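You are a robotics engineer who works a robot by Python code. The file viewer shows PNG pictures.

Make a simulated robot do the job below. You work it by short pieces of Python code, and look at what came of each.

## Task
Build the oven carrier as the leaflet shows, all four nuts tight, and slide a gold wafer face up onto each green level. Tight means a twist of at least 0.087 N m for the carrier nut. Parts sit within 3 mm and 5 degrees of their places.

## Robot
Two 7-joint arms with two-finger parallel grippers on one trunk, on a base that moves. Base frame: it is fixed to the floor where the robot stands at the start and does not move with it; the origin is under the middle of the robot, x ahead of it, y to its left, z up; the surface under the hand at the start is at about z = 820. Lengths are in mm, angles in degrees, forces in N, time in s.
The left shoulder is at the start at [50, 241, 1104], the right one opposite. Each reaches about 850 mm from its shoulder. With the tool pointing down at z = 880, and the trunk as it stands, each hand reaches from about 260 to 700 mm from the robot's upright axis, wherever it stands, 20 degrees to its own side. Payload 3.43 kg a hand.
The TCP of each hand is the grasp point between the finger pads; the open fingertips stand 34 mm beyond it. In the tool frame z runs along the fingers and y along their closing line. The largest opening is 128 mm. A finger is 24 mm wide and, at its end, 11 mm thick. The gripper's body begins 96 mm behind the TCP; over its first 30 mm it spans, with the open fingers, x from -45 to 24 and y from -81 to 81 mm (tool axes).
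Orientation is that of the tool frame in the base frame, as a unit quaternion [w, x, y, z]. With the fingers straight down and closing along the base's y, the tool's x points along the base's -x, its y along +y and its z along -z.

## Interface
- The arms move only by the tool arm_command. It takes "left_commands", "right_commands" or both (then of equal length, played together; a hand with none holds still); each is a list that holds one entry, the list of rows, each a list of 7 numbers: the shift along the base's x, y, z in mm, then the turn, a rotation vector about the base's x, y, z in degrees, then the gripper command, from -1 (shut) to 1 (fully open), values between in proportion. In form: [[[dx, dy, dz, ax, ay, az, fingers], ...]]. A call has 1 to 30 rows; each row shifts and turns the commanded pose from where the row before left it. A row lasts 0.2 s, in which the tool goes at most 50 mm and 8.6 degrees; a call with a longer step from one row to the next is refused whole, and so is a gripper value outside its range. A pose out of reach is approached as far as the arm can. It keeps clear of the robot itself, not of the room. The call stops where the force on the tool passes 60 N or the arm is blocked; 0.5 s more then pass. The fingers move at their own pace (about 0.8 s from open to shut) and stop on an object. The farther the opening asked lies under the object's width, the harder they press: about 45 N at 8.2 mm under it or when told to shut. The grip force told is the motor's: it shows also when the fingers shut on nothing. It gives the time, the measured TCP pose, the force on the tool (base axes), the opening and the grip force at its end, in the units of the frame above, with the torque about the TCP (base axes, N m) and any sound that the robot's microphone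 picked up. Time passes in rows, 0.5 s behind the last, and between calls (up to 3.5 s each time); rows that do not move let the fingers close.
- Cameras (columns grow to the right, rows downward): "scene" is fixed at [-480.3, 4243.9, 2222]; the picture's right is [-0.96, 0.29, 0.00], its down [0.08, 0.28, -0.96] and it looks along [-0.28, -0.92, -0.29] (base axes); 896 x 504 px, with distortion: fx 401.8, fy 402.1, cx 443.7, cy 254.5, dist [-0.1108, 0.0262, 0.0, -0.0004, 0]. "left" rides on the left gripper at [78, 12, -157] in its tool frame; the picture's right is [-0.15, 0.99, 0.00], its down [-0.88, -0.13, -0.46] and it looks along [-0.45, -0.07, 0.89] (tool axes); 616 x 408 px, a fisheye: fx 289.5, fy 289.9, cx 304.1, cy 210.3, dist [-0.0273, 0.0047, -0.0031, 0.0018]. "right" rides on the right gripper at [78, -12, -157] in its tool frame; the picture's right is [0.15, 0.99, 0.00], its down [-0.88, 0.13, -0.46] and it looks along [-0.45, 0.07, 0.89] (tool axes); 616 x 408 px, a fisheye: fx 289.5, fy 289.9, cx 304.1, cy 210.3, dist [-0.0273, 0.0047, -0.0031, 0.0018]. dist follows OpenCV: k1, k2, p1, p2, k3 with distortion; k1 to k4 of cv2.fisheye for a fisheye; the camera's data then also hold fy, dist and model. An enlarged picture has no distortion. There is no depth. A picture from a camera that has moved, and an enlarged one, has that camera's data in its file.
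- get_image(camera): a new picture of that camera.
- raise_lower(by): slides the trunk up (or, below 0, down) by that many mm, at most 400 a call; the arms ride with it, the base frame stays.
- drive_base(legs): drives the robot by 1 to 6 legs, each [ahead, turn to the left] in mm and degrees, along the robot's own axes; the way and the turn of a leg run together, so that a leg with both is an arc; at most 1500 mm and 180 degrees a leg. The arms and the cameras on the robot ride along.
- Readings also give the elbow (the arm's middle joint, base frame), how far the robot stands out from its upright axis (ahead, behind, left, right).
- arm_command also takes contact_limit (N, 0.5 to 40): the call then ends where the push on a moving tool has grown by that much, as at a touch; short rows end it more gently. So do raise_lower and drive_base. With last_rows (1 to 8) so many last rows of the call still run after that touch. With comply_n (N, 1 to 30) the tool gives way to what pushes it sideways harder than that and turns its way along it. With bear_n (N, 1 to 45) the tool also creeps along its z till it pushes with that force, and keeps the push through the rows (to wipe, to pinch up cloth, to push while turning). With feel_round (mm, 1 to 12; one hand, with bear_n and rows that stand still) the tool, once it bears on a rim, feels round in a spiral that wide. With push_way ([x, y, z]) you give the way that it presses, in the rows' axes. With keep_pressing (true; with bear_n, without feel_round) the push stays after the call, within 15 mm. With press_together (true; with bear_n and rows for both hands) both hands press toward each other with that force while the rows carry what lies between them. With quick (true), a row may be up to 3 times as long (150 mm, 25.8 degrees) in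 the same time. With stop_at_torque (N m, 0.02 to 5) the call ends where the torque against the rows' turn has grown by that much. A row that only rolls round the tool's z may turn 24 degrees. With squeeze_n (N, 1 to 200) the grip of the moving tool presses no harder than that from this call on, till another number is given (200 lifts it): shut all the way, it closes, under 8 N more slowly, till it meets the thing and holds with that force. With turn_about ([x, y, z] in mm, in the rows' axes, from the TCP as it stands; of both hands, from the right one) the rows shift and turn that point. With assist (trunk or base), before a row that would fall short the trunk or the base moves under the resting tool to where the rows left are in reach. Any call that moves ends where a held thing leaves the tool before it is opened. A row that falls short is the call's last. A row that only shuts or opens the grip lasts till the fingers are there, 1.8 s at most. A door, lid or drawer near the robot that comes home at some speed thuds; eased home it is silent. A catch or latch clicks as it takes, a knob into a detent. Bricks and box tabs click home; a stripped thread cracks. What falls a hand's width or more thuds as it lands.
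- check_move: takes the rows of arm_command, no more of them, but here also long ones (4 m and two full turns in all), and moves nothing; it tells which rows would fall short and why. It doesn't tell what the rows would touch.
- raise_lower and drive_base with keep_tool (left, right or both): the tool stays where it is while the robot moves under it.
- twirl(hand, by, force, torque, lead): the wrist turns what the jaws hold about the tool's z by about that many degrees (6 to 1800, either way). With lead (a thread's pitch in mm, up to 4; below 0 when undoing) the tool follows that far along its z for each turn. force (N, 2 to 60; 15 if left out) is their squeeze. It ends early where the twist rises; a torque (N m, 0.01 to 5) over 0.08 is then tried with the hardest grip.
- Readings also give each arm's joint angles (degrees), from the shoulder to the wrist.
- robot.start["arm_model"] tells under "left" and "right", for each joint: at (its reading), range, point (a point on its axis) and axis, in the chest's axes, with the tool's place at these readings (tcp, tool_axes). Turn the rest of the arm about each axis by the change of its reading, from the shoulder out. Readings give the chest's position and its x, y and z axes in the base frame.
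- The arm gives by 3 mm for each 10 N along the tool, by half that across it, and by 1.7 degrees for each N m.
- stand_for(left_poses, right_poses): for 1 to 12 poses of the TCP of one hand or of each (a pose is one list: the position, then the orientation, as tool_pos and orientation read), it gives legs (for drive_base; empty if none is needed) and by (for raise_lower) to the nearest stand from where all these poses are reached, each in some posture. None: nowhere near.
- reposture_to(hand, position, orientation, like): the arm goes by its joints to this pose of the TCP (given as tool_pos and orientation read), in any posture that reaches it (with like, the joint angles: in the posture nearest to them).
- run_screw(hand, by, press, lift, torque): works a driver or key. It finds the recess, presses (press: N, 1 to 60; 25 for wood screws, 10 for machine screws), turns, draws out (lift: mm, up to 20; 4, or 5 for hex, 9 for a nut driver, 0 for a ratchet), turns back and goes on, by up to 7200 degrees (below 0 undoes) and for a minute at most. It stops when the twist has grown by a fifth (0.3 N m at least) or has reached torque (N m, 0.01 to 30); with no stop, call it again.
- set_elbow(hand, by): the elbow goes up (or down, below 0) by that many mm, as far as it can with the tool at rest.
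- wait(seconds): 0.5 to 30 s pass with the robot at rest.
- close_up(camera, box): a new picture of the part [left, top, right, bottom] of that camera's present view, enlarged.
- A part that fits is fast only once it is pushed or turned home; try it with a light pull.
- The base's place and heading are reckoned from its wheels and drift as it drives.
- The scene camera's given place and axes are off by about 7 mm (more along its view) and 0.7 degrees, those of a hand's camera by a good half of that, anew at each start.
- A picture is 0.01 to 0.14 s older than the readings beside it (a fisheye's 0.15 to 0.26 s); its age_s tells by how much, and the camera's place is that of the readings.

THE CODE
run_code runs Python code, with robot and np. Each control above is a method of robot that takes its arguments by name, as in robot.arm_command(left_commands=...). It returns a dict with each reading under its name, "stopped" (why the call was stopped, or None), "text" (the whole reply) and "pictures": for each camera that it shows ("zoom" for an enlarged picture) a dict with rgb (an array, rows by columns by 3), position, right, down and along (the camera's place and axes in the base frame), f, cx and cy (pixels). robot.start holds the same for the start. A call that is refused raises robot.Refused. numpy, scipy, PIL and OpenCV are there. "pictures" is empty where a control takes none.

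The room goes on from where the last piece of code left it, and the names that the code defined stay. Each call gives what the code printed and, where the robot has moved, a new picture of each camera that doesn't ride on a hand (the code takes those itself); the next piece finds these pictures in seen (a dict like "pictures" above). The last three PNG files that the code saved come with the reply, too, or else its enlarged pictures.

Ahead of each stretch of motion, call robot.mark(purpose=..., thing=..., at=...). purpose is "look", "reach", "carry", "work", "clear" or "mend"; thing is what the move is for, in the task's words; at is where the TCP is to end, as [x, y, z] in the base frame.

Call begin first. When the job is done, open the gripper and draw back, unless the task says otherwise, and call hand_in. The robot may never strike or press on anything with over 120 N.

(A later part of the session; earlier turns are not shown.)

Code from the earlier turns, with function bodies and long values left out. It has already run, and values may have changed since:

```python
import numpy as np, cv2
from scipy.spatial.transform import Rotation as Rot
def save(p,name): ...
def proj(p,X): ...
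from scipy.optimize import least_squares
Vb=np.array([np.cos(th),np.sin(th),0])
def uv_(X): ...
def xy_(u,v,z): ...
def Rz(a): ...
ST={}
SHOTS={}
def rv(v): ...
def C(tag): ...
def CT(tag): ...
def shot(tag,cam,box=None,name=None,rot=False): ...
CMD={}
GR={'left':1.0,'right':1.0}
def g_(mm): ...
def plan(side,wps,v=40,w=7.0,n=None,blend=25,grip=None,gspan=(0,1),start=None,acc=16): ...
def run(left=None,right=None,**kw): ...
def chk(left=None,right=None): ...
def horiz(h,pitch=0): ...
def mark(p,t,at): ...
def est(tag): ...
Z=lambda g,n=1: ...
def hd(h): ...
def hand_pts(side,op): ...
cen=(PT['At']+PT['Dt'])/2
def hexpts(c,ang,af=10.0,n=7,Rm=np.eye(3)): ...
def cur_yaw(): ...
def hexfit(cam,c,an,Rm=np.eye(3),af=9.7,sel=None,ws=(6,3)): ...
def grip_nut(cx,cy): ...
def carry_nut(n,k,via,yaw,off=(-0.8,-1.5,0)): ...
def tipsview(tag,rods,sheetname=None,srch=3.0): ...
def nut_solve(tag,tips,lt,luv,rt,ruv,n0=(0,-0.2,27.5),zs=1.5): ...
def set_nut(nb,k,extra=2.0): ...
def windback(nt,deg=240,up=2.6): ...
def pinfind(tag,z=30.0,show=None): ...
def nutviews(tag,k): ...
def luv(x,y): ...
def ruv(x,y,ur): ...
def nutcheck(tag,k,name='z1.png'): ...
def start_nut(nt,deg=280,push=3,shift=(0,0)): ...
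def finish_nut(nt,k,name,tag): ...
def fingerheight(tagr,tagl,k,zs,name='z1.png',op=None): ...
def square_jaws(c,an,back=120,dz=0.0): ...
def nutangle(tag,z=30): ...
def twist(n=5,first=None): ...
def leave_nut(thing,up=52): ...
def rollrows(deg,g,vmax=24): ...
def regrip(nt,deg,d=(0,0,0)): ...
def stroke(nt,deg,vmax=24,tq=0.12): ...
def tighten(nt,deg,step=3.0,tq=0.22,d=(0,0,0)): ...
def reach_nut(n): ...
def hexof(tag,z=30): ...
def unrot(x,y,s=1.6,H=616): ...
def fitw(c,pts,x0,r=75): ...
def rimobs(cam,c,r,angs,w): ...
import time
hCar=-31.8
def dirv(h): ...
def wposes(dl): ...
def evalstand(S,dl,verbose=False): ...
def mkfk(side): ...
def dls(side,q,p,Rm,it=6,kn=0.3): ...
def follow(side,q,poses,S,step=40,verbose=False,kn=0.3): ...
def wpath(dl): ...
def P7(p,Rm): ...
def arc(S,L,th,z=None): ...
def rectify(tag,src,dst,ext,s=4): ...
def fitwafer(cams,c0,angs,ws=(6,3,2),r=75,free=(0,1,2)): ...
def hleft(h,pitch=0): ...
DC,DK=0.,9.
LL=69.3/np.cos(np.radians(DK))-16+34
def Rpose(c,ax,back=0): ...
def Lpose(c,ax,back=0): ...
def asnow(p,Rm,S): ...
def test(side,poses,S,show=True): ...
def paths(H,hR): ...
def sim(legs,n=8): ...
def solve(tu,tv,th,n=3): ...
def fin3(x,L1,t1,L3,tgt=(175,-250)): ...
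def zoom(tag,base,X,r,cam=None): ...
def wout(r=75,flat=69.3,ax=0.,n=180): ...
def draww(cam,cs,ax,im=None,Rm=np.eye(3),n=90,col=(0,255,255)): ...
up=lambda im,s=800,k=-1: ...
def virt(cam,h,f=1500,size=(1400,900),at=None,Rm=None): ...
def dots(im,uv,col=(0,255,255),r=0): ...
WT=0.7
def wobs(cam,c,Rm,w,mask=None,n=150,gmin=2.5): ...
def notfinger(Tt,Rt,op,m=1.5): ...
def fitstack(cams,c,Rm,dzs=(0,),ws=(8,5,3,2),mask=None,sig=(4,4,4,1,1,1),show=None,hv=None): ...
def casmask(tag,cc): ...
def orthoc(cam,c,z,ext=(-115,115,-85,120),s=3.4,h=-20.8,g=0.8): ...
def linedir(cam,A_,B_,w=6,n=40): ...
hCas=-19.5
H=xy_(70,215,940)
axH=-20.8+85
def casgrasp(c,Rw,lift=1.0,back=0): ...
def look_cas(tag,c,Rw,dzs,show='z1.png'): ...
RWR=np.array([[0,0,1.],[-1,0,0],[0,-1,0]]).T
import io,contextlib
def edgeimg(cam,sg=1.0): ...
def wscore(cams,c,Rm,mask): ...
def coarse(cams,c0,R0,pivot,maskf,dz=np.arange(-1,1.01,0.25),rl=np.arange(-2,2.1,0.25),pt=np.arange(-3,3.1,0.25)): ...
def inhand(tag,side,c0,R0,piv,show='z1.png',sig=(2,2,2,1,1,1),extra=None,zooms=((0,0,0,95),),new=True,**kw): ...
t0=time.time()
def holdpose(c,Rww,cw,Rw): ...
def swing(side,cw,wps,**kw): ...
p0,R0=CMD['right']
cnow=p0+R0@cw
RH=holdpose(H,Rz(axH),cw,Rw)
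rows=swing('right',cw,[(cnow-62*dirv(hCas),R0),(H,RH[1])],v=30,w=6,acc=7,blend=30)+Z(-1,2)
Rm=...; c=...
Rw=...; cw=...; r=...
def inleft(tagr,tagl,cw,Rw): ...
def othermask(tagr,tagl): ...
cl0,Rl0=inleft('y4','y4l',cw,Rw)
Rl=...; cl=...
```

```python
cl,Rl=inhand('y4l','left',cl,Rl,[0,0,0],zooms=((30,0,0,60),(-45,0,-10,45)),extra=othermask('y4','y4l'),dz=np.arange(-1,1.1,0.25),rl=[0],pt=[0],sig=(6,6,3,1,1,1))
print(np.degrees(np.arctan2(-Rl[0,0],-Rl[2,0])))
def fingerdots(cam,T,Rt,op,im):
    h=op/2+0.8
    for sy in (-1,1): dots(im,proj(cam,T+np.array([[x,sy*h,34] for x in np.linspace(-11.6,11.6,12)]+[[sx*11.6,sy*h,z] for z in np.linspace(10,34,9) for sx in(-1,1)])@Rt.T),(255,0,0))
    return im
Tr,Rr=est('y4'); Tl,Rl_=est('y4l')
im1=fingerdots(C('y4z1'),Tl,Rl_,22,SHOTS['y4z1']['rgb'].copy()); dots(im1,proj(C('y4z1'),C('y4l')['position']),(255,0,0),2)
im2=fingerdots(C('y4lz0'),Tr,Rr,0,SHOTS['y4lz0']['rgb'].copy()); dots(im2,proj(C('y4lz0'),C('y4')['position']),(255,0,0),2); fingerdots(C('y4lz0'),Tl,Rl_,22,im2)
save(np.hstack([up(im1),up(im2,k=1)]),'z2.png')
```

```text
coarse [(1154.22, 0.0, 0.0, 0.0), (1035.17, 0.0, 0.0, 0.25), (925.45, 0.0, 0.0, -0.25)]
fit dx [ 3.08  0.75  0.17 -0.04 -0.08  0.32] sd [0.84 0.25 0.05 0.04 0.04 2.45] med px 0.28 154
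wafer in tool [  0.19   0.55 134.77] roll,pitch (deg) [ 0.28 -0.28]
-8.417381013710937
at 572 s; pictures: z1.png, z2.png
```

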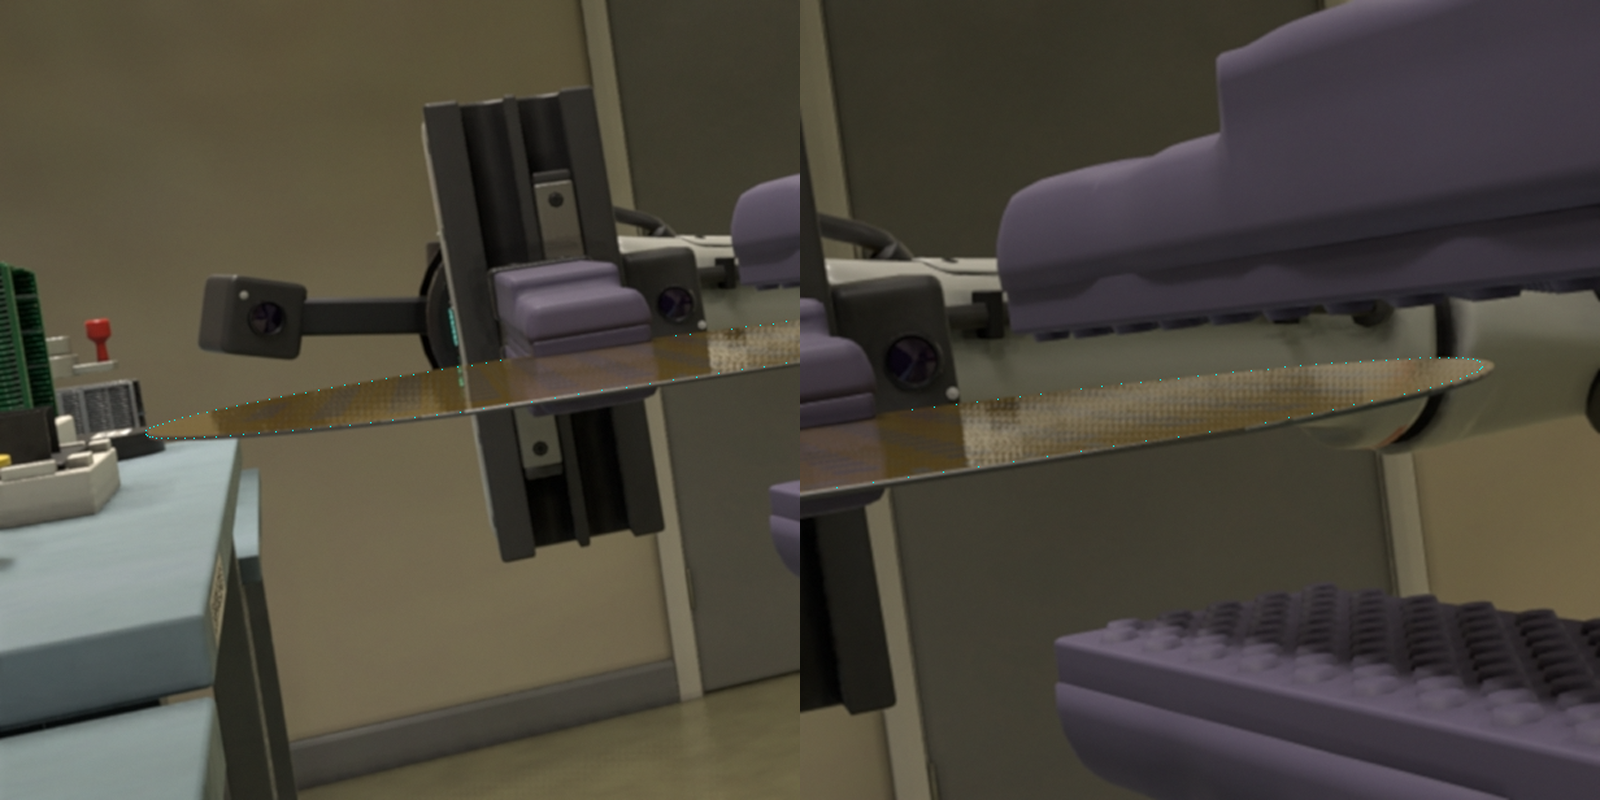

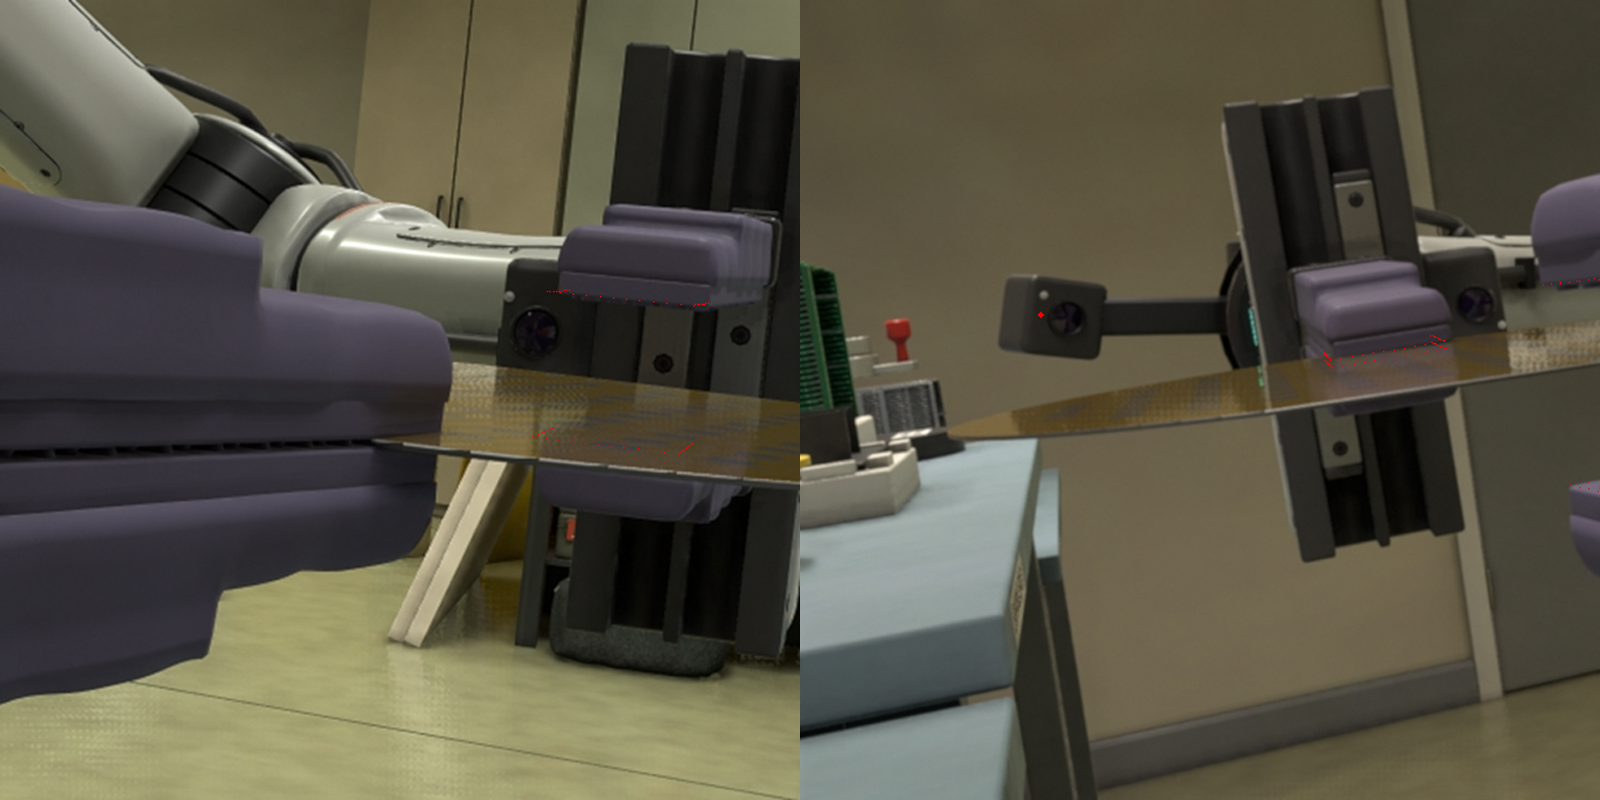

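```python
def coarse_xy(cams,c0,R0,maskf,a=np.arange(-4,4.1,0.5),b=np.arange(-1.5,1.6,0.25)):
    P=wout(n=120)[0]; mask=[maskf(cam,c0+P@R0.T,P) for cam in cams]; d=c0-cams[0]['position']; d/=np.linalg.norm(d); l=np.cross(R0[:,2],d); l/=np.linalg.norm(l)
    out=sorted([(wscore(cams,c0+d*x+l*y,R0,mask),x,y) for x in a for y in b],reverse=True); print('coarse xy',[tuple(round(float(x),2) for x in o) for o in out[:3]]); return c0+d*out[0][1]+l*out[0][2]
def inhand(tag,side,c0,R0,piv,show='z1.png',sig=(2,2,2,1,1,1),extra=None,zooms=((0,0,0,95),),new=True,xy=False,**kw):
    if new: shot(tag,side)
    ct=CT(tag); cams=[]
    for i,(dx,dy,dz,rr) in enumerate(zooms):
        if new: u=proj(ct,np.array(c0)+[dx,dy,dz]); x0=int(np.clip(u[0]-rr,0,616-2*rr)); y0=int(np.clip(u[1]-rr,0,408-2*rr)); shot(tag+'z%d'%i,side,[x0,y0,x0+2*rr,y0+2*rr])
        cams.append(CT(tag+'z%d'%i))
    nf=notfinger(np.zeros(3),np.eye(3),SHOTS[tag]['open'] if SHOTS[tag]['open']>2 else -3); m=nf if extra is None else (lambda cam,X,Pl:nf(cam,X)&extra(cam,X,Pl))
    c,Rm=coarse(cams,np.array(c0,float),R0,np.array(piv,float),m,**kw)
    if xy:
        with contextlib.redirect_stdout(io.StringIO()): c,Rm=fitstack(cams,c,Rm,ws=(3,2),mask=m,sig=(0.3,0.3,1,1,1,0.3))
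        c=coarse_xy(cams,c,Rm,m)
    c,Rm=fitstack(cams,c,Rm,ws=(3,2,2),mask=m,sig=sig,show=show,hv=-1 if side=='right' else 1)
    print('wafer in tool',c.round(2),'roll,pitch (deg)',np.degrees(Rm[:,2])[[0,2]].round(2)); return c,Rm
cl,Rl=inhand('y4l','left',cl,Rl,[0,0,0],zooms=((30,0,0,60),(-45,0,-10,45)),extra=othermask('y4','y4l'),dz=[0],rl=[0],pt=[0],xy=True,new=False,show=None)
RWL=hleft(DK).T@Rz(180); print(RWL.round(3),LL)
def lgrip(cl,Rl,dy=0.0):
    """command of the left hand that has the wafer at (0,dy,LL), RWL"""
    p,Rc=CMD['left']; Rn=Rc@Rl@RWL.T; return p+Rc@cl-Rn@np.array([0,dy,LL]),Rn
LG_=lgrip(cl,Rl); print(LG_[0]-CMD['left'][0],np.degrees(Rot.from_matrix(LG_[1]@CMD['left'][1].T).as_rotvec()))
mark('reach','gold wafer',LG_[0])
r=run(left=plan('left',[LG_],v=12,acc=4,grip=g_(14),gspan=(0,0.7))+Z(g_(14),2))
shot('y5','right')
cl2,Rl2=inhand('y5l','left',[0,0,LL],RWL,[0,0,0],zooms=((30,0,0,70),(-45,0,-10,50)),extra=(lambda cam,X,Pl:~((Pl[:,0]<-55))),dz=np.arange(-2,2.1,0.25),rl=np.arange(-0.6,0.7,0.3),pt=np.arange(-0.6,0.7,0.3),xy=True)
```

```text
coarse [(1241.42, 0.0, 0.0, 0.0)]
coarse xy [(1262.13, -0.5, 0.0), (1256.37, -0.5, 0.25), (1253.18, 0.5, 0.25)]
fit dx [ 2.11  0.35  0.01 -0.09  0.12 -7.69] sd [1.11 0.19 0.07 0.03 0.04 4.68] med px 0.21 163
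wafer in tool [  0.08   0.55 132.1 ] roll,pitch (deg) [ 0.21 -0.43]
[[ 0.156 -0.988  0.   ]
 [ 0.     0.     1.   ]
 [-0.988 -0.156  0.   ]] 88.1638332171086
[ -2.384 -45.884  -0.154] [-0.373  0.304 -7.103]
left t 574.2 pos [262.2  71.7 939.2] err [ 0.3  1.  -0.6] [-0.01 -0.08 -0.1 ] F [0.34, -0.01, -0.01] M [-0.05, -0.01, 0.0] open 14.1 gf 0.0 q [44.6, 34.4, -55.8, 86.8, -36.8, 52.4, 1.7]
coarse [(640.6, 0.6, 0.0, -0.25), (610.72, 0.6, -0.3, -0.5), (605.05, 0.0, -0.3, -1.0)]
coarse xy [(715.32, 2.0, 0.5), (711.23, 2.5, 0.5), (709.61, 3.5, 1.0)]
fit dx [-7.25 -1.2  -0.82 -0.36  0.03 -0.13] sd [5.15 0.82 0.42 0.13 0.09 1.11] med px 0.16 84
wafer in tool [-0.74 -1.32 97.46] roll,pitch (deg) [0.2  0.05]
at 574 s; pictures: scene, z1.png
```

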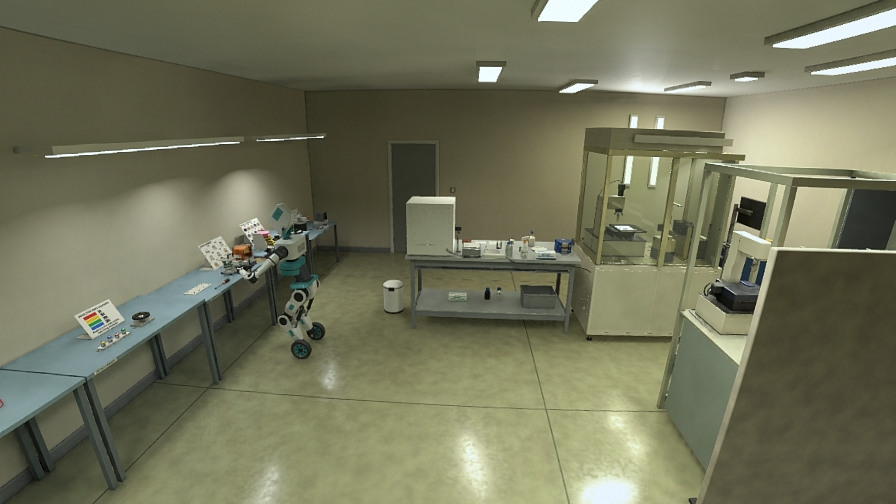

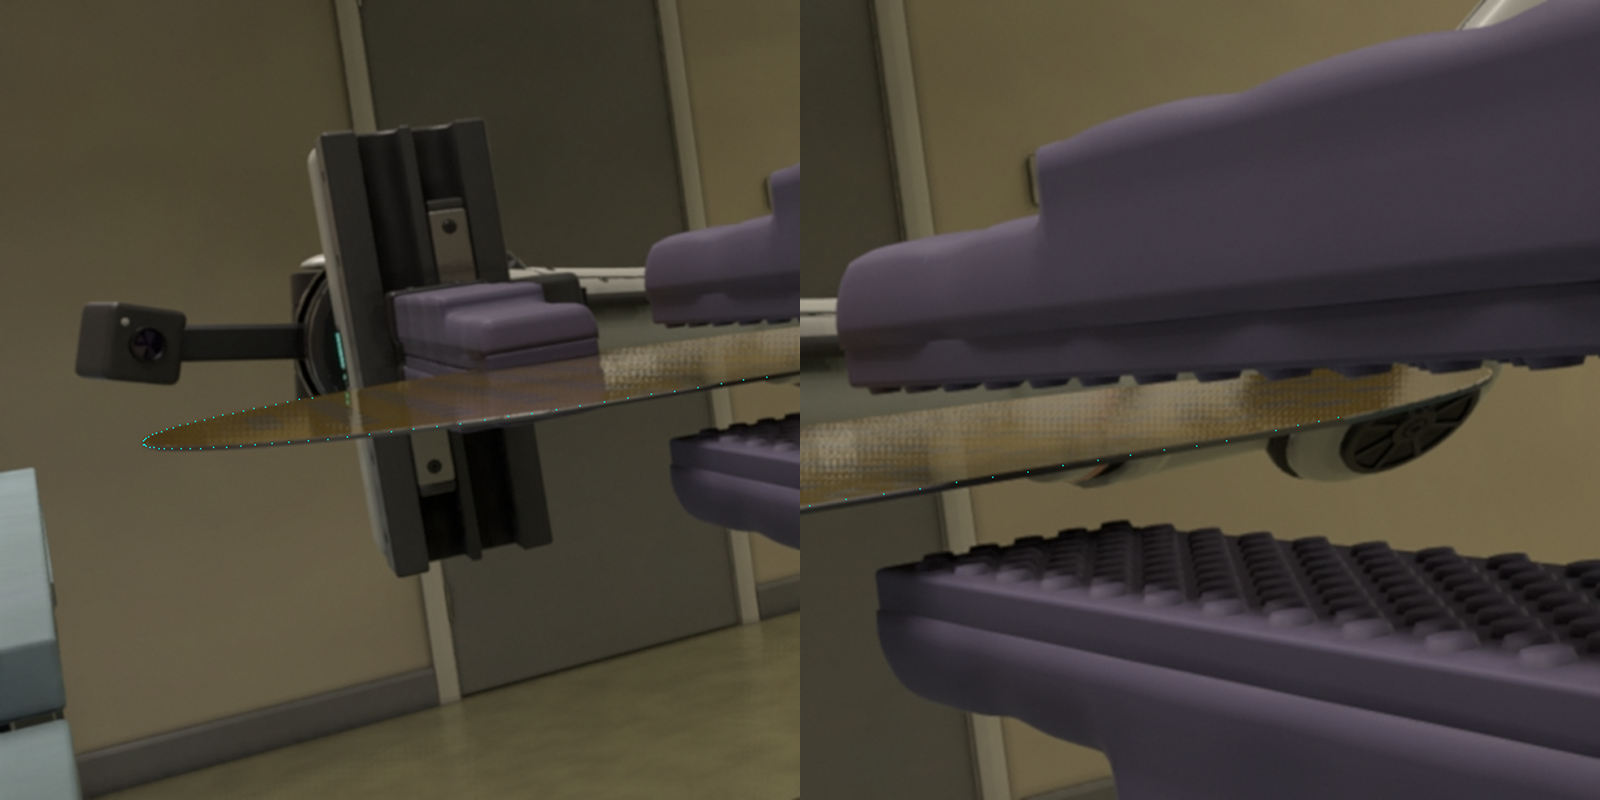

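```python
def rob(r,f): return np.sign(r)*f*np.sqrt(np.log1p((r/f)**2))
def fitstack(cams,c,Rm,dzs=(0,),ws=(8,5,3,2),mask=None,sig=(4,4,4,1,1,1),show=None,hv=None):
    c=np.array(c,float); c0,R0=c.copy(),Rm.copy(); x=np.zeros(6)
    for w in ws:
        O=[(cam,dz,*wobs(cam,c+Rm[:,2]*dz,Rm,w*max(1,cam['f']/1300),mask)) for cam in cams for dz in dzs]
        def f(x):
            Rx=R0@rv(x[3:]); return np.concatenate([rob(((proj(cam,c0+R0@x[:3]+(Pl+[0,0,dz])@Rx.T)-q)*nn).sum(1)/1.5,max(0.6,w/4)) for cam,dz,Pl,q,nn in O if len(Pl)]+[x/np.array(sig)])
        s=least_squares(f,x); x=s.x; c=c0+R0@x[:3]; Rm=R0@rv(x[3:])
    sd=np.sqrt(np.diag(np.linalg.inv(s.jac.T@s.jac)))
    print('fit dx',x.round(2),'sd',sd.round(2),'med px',(1.5*np.median(np.abs(s.fun[:-6]))).round(2),len(s.fun))
    if show:
        ims=[]
        for cam in cams:
            im=cam['rgb'].copy()
            for cm,dz,Pl,q,nn in O:
                if cm is cam and len(Pl): dots(im,proj(cam,c+(Pl+[0,0,dz])@Rm.T))
            ims.append(up(im,min(800,1600//len(cams)) if len(cams)>1 else 1100,hv if hv is not None else -1))
        save(np.hstack(ims),show)
    return c,Rm
def notfinger(Tt,Rt,op,m=0.6):
    def f(cam,X,Pl=None):
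        o=(cam['position']-Tt)@Rt; Y=(X-Tt)@Rt; s=np.linspace(0,1,200)[None,:,None]; Q=o+(Y[:,None,:]-o)*s; ay=np.abs(Q[...,1]); th=np.where(Q[...,2]>8,12.5,21)
        return ~((np.abs(Q[...,0])<12+m)&(Q[...,2]<34+m)&(Q[...,2]>-100)&(ay>op/2+0.3-m)&(ay<op/2+th+m)).any(1)
    return f
yawL=lambda Rm:np.degrees(np.arctan2(-Rm[0,0],-Rm[2,0]))
cl0,Rl0=inleft('y5','y5l',cw,Rw); print(cl0,np.degrees(Rl0[:,2])[[0,2]],yawL(Rl0))
cl2,Rl2=inhand('y5l','left',cl0,Rl0,[0,0,0],zooms=((30,0,0,70),(-45,0,-10,50)),new=False,dz=np.arange(-2,2.1,0.25),rl=np.arange(-0.9,1,0.3),pt=np.arange(-0.9,1,0.3),xy=True,sig=(2,2,2,1,1,0.5)); print(yawL(Rl2))
# the right camera's view of the left fingers
Tl,Rl_=est('y5l'); zoom('y5z','y5',Tl+Rl_@[0,0,30],45); save(up(draww(C('y5z'),[est('y5')[0]+est('y5')[1]@cw],0,fingerdots(C('y5z'),Tl,Rl_,14.1,SHOTS['y5z']['rgb'].copy()),Rm=est('y5')[1]@Rw),1000),'z2.png')
```

```text
[ 0.519  0.196 89.987] [ 0.383 -0.09 ] -1.590433029973305
coarse [(840.46, -0.3, -0.3, -1.25), (800.69, -0.3, -0.6, -1.0), (793.31, -0.0, -0.6, -1.0)]
coarse xy [(1110.56, 1.5, -0.5), (1108.3, 0.5, -1.5), (1099.74, 0.0, -1.25)]
fit dx [ 2.38 -0.09  0.14  0.   -0.01  0.04] sd [0.53 0.13 0.05 0.04 0.03 0.49] med px 0.23 139
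wafer in tool [-0.77 -0.93 88.85] roll,pitch (deg) [0.08 0.1 ]
-1.5363235392592
at 574 s; pictures: z1.png, z2.png
```

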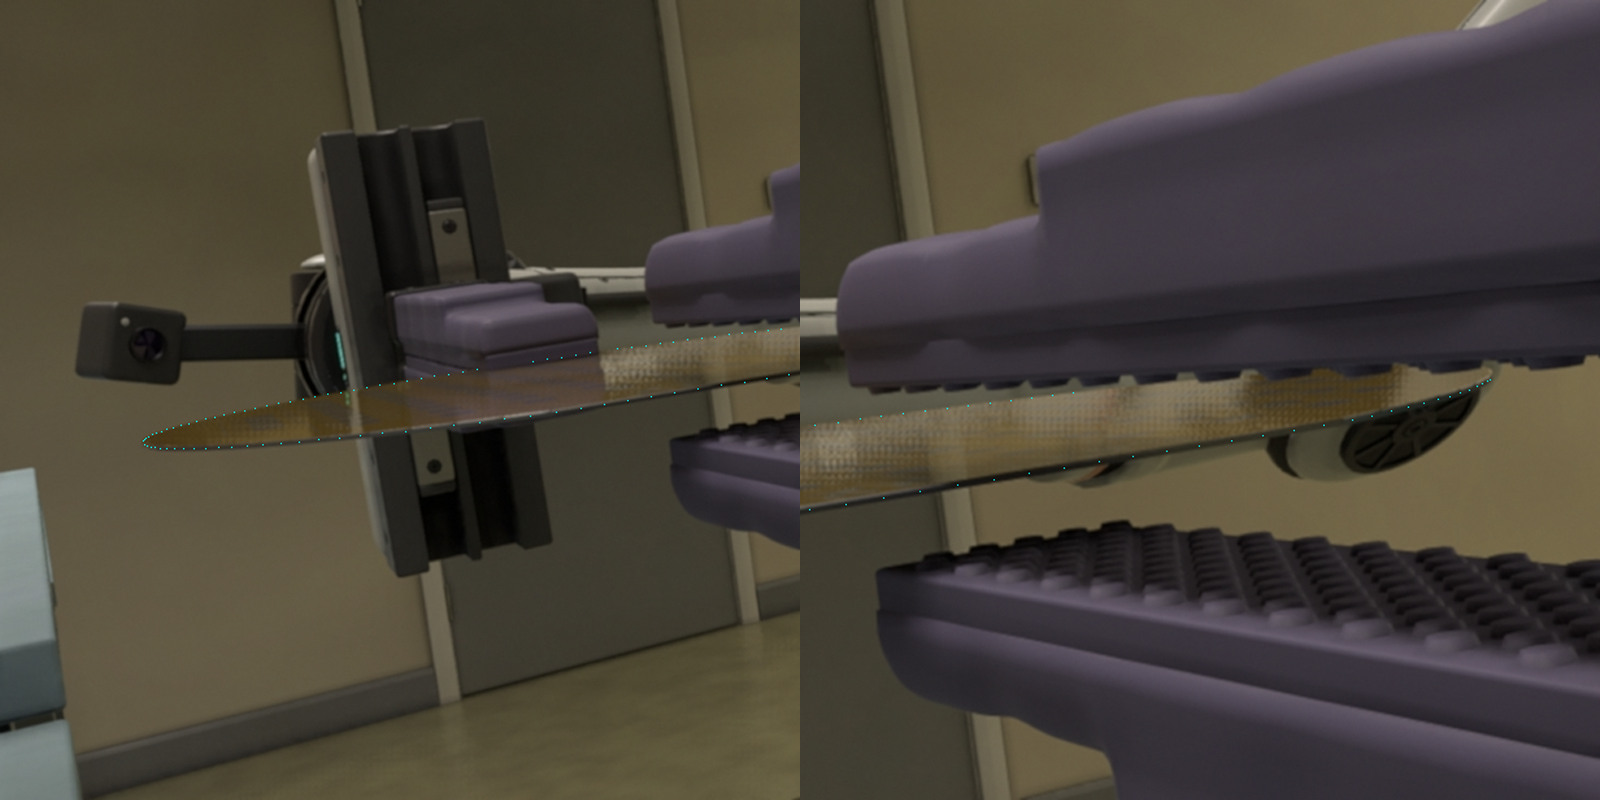

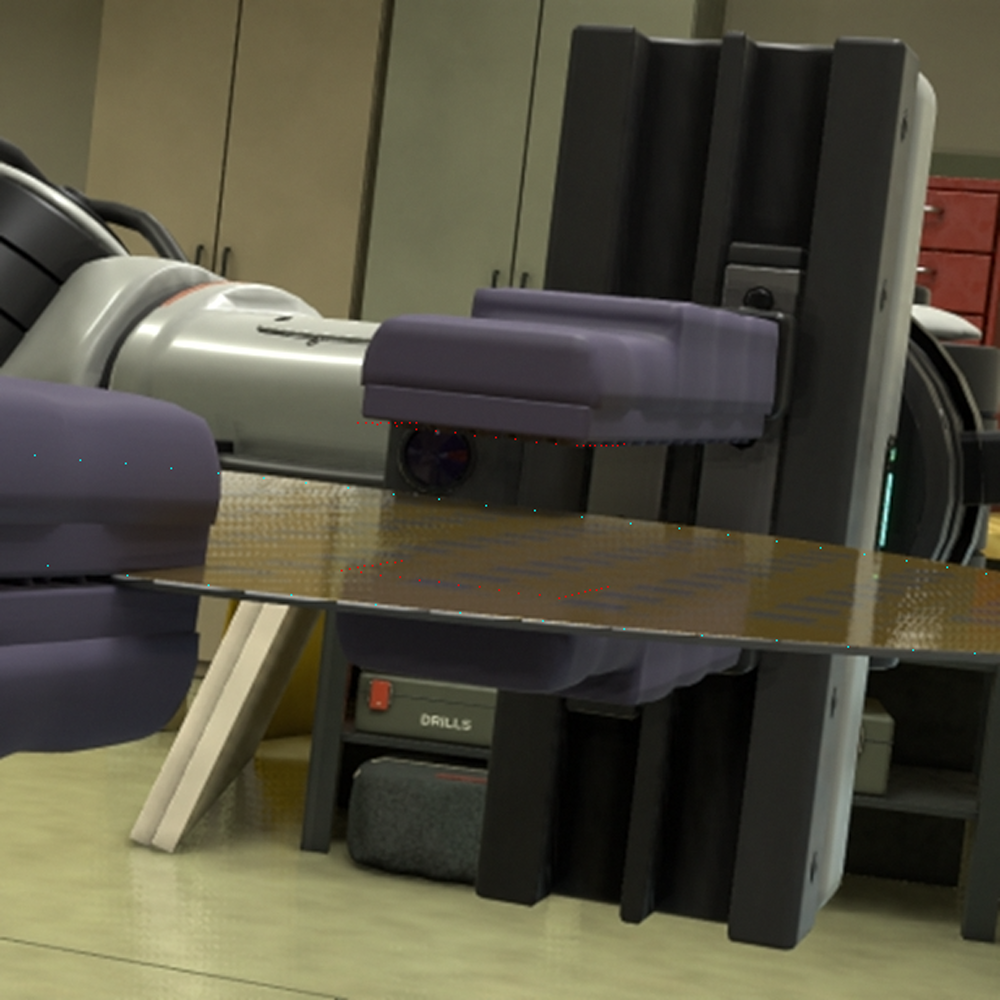

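```python
g=GR['left']
r=run(left=[[0,0,-1.0,0,0,0,g],[0,0,0,0,0,0,-1]]+Z(-1,3)); print({k:v for k,v in r.items() if 'force' in k or 'moment' in k or 'opening' in k})
cl3,Rl3=inhand('y6l','left',cl2+[0,0.9,0],Rl2,[62,0,0],zooms=((30,0,0,70),),dz=np.arange(-1,1.1,0.25),rl=np.arange(-1.5,1.6,0.3),pt=np.arange(-1.5,1.6,0.3),sig=(0.5,1,2,1,1,0.3))
```

```text
left t 575.5 pos [262.6  72.  938.7] err [ 0.7  1.3 -0.1] [ 0.01 -0.   -0.18] F [-0.03, -0.06, 0.52] M [0.04, 0.05, 0.03] open 0.1 gf 41.5 q [44.5, 34.4, -55.9, 86.7, -36.8, 52.4, 1.7]
{'left_ft_force': [0.5, -0.1, 0.6], 'left_mean force': [-0.03, -0.06, 0.52], 'left_moment': [0.04, 0.05, 0.03], 'left_opening': 0.1, 'left_grip_force': 41.5, 'right_ft_force': [-1.0, 0.0, -0.3], 'right_mean force': [-0.08, -0.32, -0.64], 'right_moment': [-0.08, 0.01, -0.02], 'right_opening': 0.0, 'right_grip_force': 41.3}
coarse [(611.0, -0.6, -0.3, -0.25), (585.93, 0.0, 0.0, -0.25), (572.29, -0.3, 0.0, -0.5)]
fit dx [-0.02 -0.48  0.54  0.71  0.2  -0.01] sd [0.5  0.15 0.1  0.1  0.05 0.3 ] med px 0.23 81
wafer in tool [-0.29 -0.06 88.88] roll,pitch (deg) [0.19 0.2 ]
at 576 s; pictures: scene, z1.png
```

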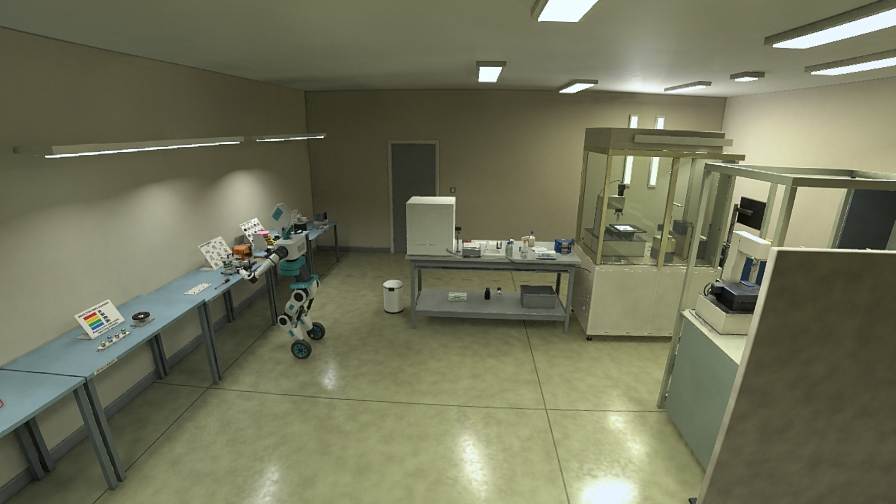

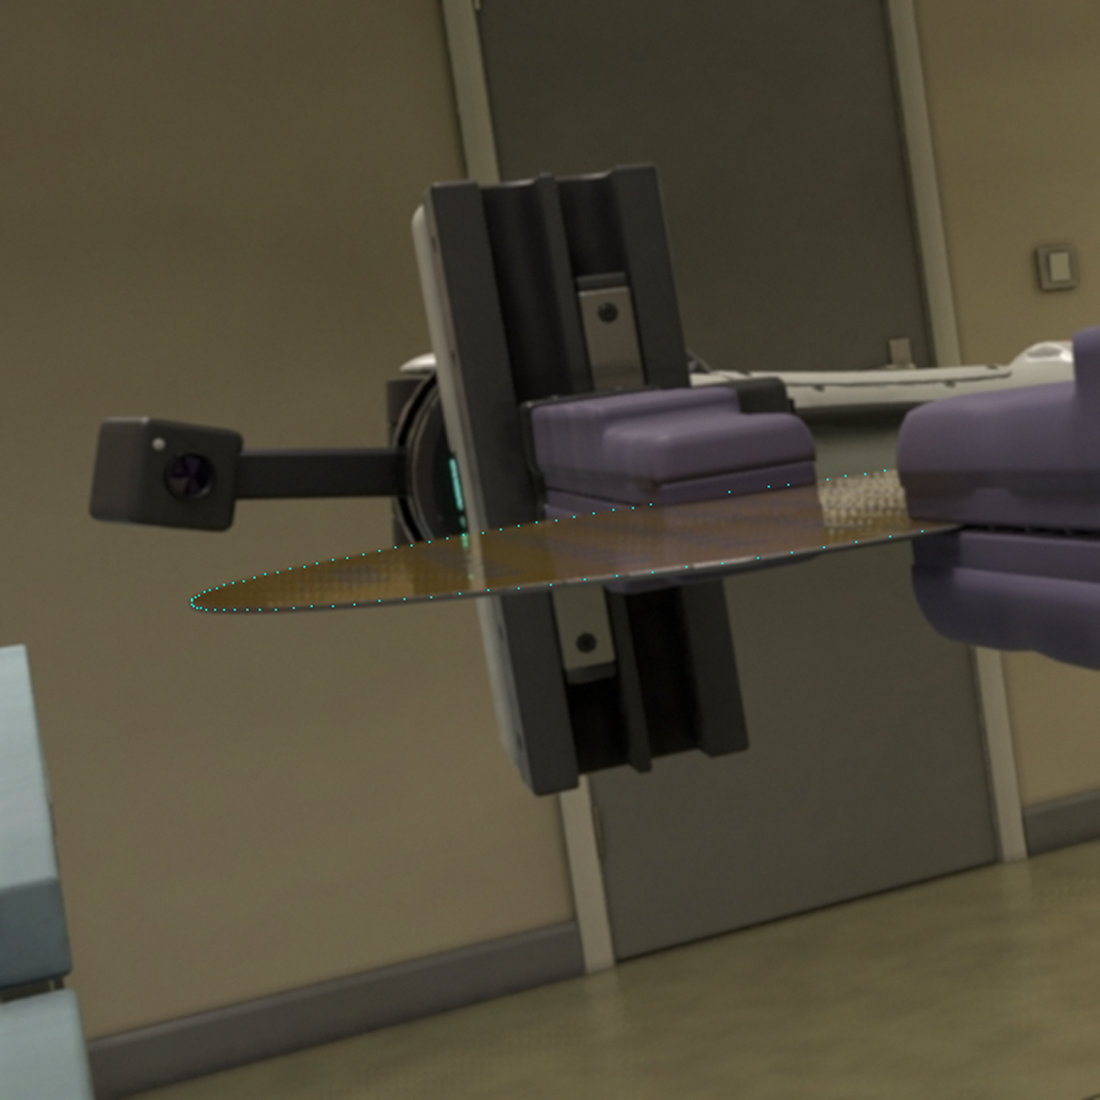

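```python
p0,R0=CMD['right']; mark('clear','gold wafer',p0-45*R0[:,2])
r=run(right=Z(g_(16),4)); print(r['left_mean force'],r['left_opening'])
cl4,Rl4=inhand('y7l','left',cl3,Rl3,[62,0,0],zooms=((30,0,0,70),),dz=np.arange(-0.75,0.8,0.25),rl=np.arange(-3,3.1,0.3),pt=np.arange(-3.6,3.7,0.3),sig=(0.5,1,2,1,1,0.3))
shot('y7','right'); Tr,Rr=est('y7'); Tl,Rl_=est('y7l'); cr0,Rr0=(Tl+Rl_@cl4-Tr)@Rr,Rr.T@Rl_@Rl4
cr,Rrw=inhand('y7','right',cr0,Rr0,[0,0,0],zooms=((30,0,0,70),(-45,0,-10,50)),dz=np.arange(-2,2.1,0.25),rl=np.arange(-0.9,1,0.3),pt=np.arange(-0.9,1,0.3),xy=True,sig=(2,2,2,1,1,0.5),show='z2.png')
```

```text
right t 576.9 pos [186.5 -92.2 942.5] err [-0.1  0.2  1.7] [-0.05  0.16  0.1 ] F [0.14, 0.05, -0.1] M [-0.01, 0.0, 0.0] open 16.2 gf 0.0 q [21.6, 49.7, -20.1, 87.9, -40.5, 74.5, 6.6]
[0.12, 0.1, -0.1] 0.1
coarse [(624.26, -0.0, -0.0, 0.0), (622.91, -0.3, -0.0, -0.25), (600.37, -0.0, -0.0, 0.25)]
fit dx [-0.02 -0.01 -0.   -0.11  0.06 -0.01] sd [0.5  0.15 0.1  0.1  0.05 0.3 ] med px 0.25 86
wafer in tool [-0.29 -0.07 88.9 ] roll,pitch (deg) [0.08 0.14]
coarse [(1317.54, -0.0, -0.0, 0.0), (1304.26, -0.0, 0.3, 0.0), (1287.0, -0.0, -0.0, -0.25)]
coarse xy [(1439.19, 0.5, 0.0), (1438.77, 1.0, 0.0), (1438.68, 1.5, 0.0)]
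fit dx [-0.19 -0.15  0.01  0.01 -0.01  0.01] sd [0.29 0.15 0.03 0.03 0.03 0.5 ] med px 0.19 178
wafer in tool [-0.21 -0.62 92.11] roll,pitch (deg) [-1.28 -1.44]
at 577 s; pictures: scene, z1.png, z2.png
```

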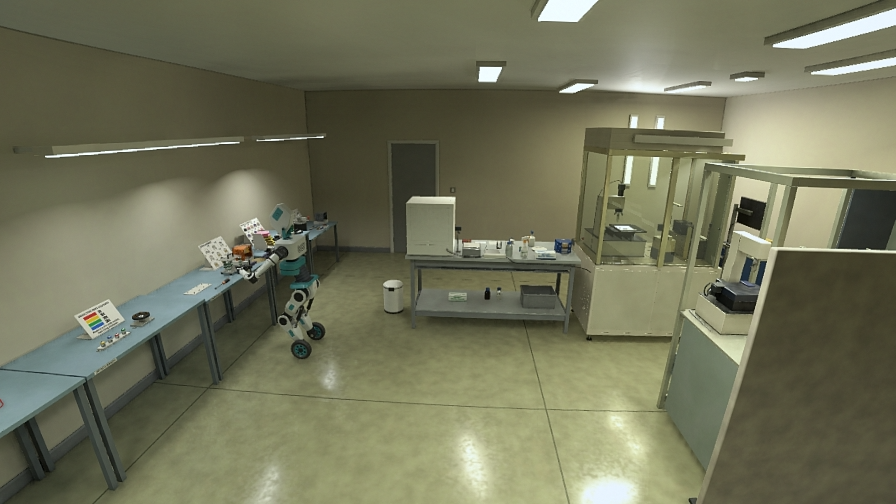

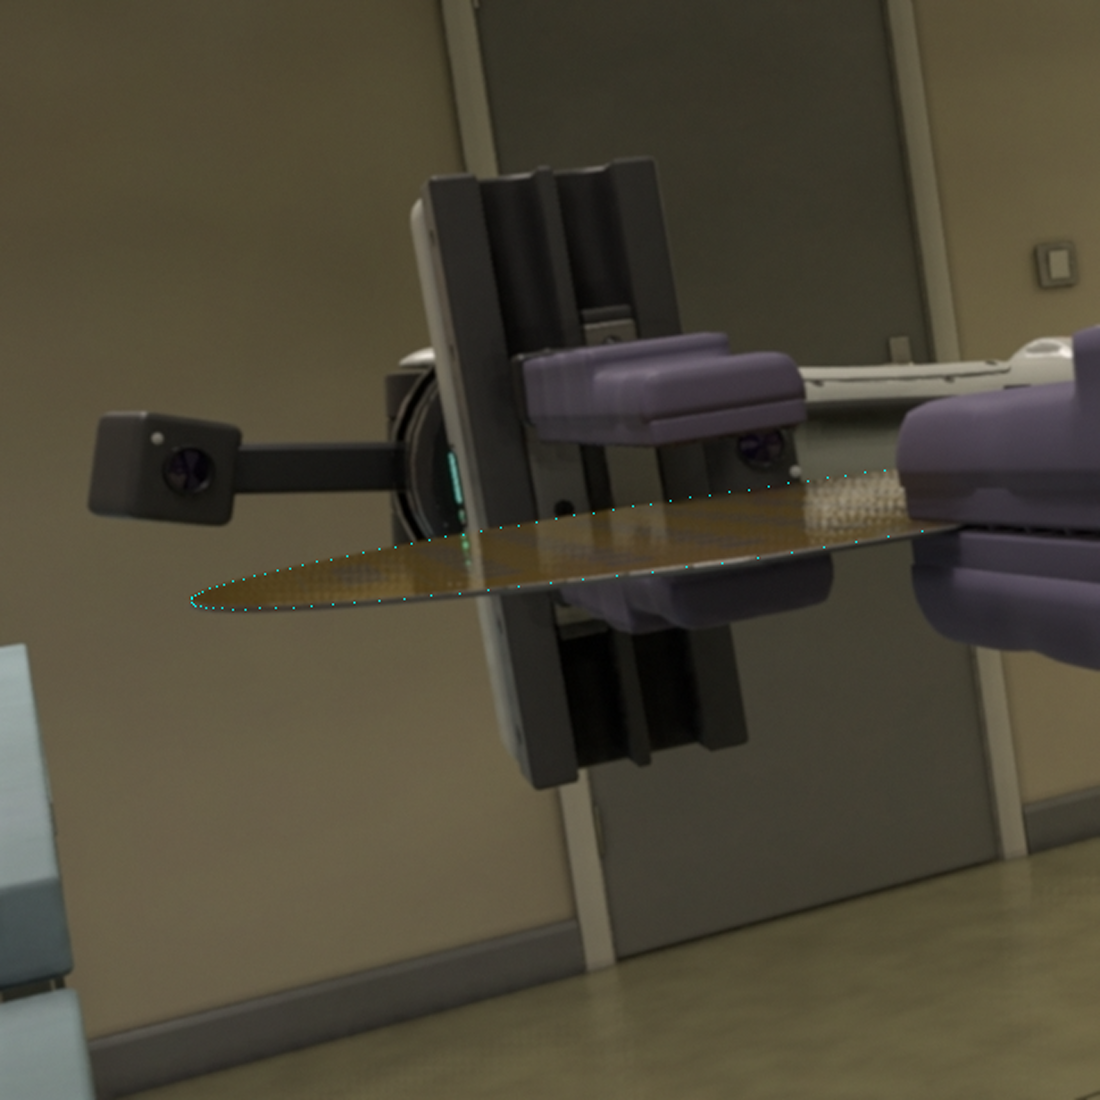

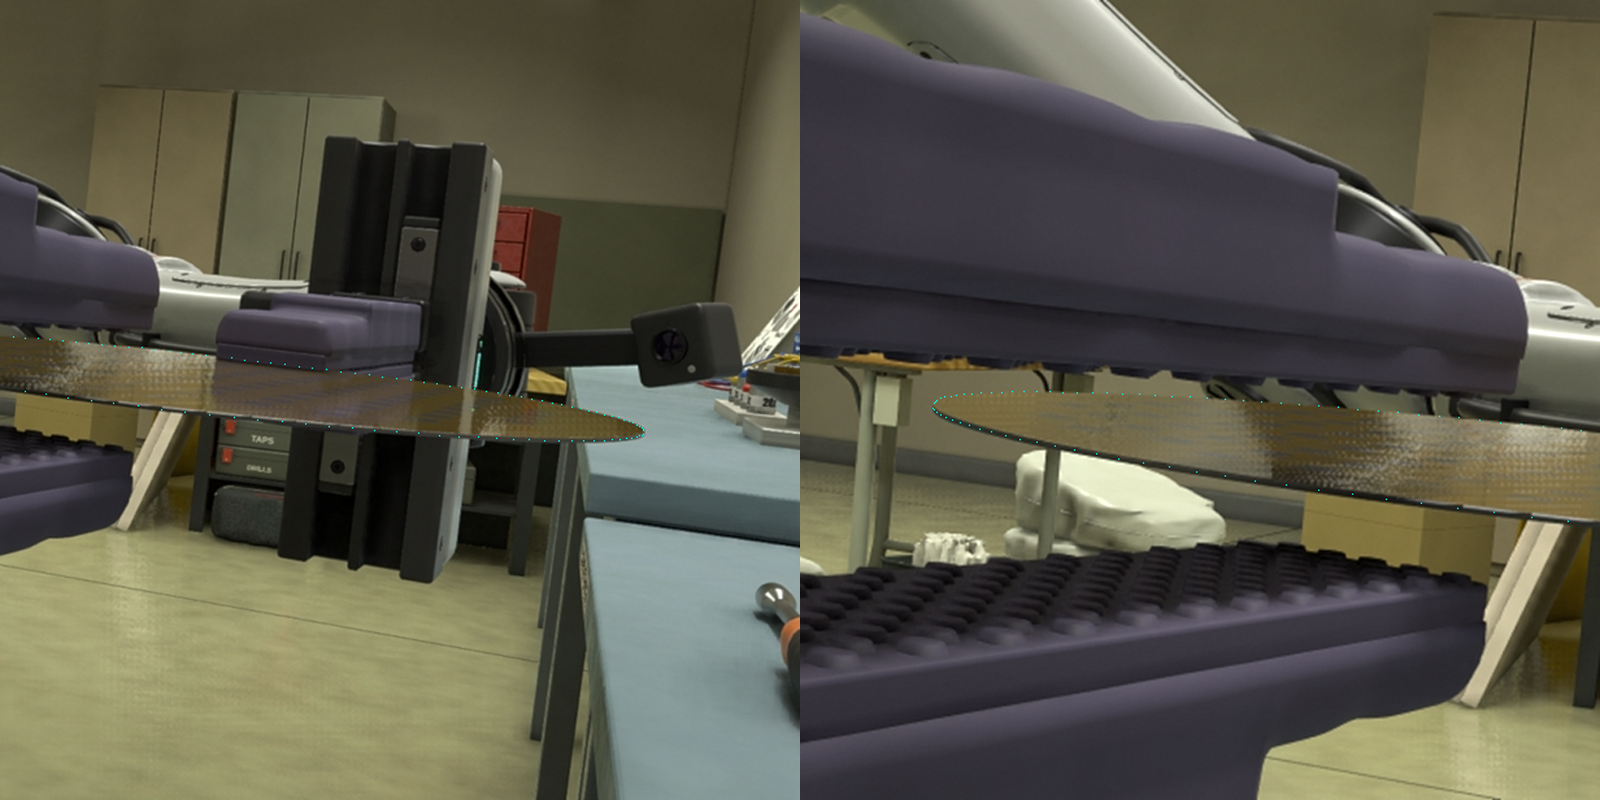

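```python
cL,RL_=cl4.copy(),Rl4.copy(); LEV=[879.1,909.1,939.1]; home=np.r_[cen[:2],0]+14.8*dirv(hCar)
def carpose(i,back,dz=4.5,cL=None,RL=None): return holdpose(np.r_[home[:2],LEV[i]+dz]-back*dirv(hCar),Rz(hCar+180),cL,RL)
def pad(a,b,ga,gb):
    n=max(len(a),len(b)); return a+Z(ga,n-len(a)),b+Z(gb,n-len(b))
p0,R0=CMD['right']; RW_=(xy_(-115,275,950),horiz(-20.8+55))
rr=plan('right',[(p0-45*R0[:,2],None),RW_],v=22,w=5,acc=8,blend=20)
PRE=carpose(0,105,cL=cL,RL=RL_); cpre=PRE[0]+PRE[1]@cL
ll=Z(-1,4)+swing('left',cL,[(cpre,PRE[1])],v=28,w=5.5,acc=7)+Z(-1,2)
ll,rr=pad(ll,rr,-1,GR['right']); print(len(ll),max(np.linalg.norm(r_[:3]) for r_ in ll),np.cumsum(np.array(rr)[:6,:3],0)@R0[:,2])
def benchclear(side,rows,op=0):
    p,Rm=CMD[side]; Hh=hand_pts(side,op); m=1e9
    for r_ in rows:
        p=p+r_[:3]; Rm=rv(r_[3:6])@Rm; Wp=p+Hh@Rm.T; m=min(m,np.hypot(np.maximum(0,310-Wp@Vb),np.maximum(0,Wp[:,2]-820)).min())
    return round(m,1)
print('bench',benchclear('left',ll)); r=chk(left=ll,right=rr)
if 'every row is in reach' in r['text']:
    mark('carry','gold wafer',PRE[0]); r=run(left=ll,right=rr); print(uv_(np.array(ST['left_elbow'])),ST['chest position'])
    shot('z1l','left'); shot('z1r','right'); save(np.hstack([np.rot90(SHOTS['z1l']['rgb'],1),np.rot90(SHOTS['z1r']['rgb'],-1)]),'z2.png')
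```

```text
26 8.050550624125844 [ -4.562 -16.728 -35.774 -48.777 -56.038 -62.965]
bench 51.5
every row is in reach
left t 582.2 pos [326.7  51.1 883.1] err [-0.   1.8 -0.4] [-0.03  0.05 -0.13] F [0.18, -0.03, 0.08] M [-0.03, 0.0, 0.0] open 0.1 gf 41.4 q [26.0, 14.6, -66.9, 103.1, -54.9, -60.8, -10.7]
right t 582.2 pos [ 217.2 -203.6  950.7] err [1.  1.6 0.7] [0.22 0.25 0.17] F [-0.1, -0.04, 0.33] M [0.0, -0.04, 0.01] open 16.2 gf 0.2 q [7.4, 55.1, -6.6, 91.7, -37.1, 50.4, 4.2]
[478.592 -56.322 852.5  ] [-171.4, 255.5, 1121.8]
at 582 s; pictures: scene, z2.png
```

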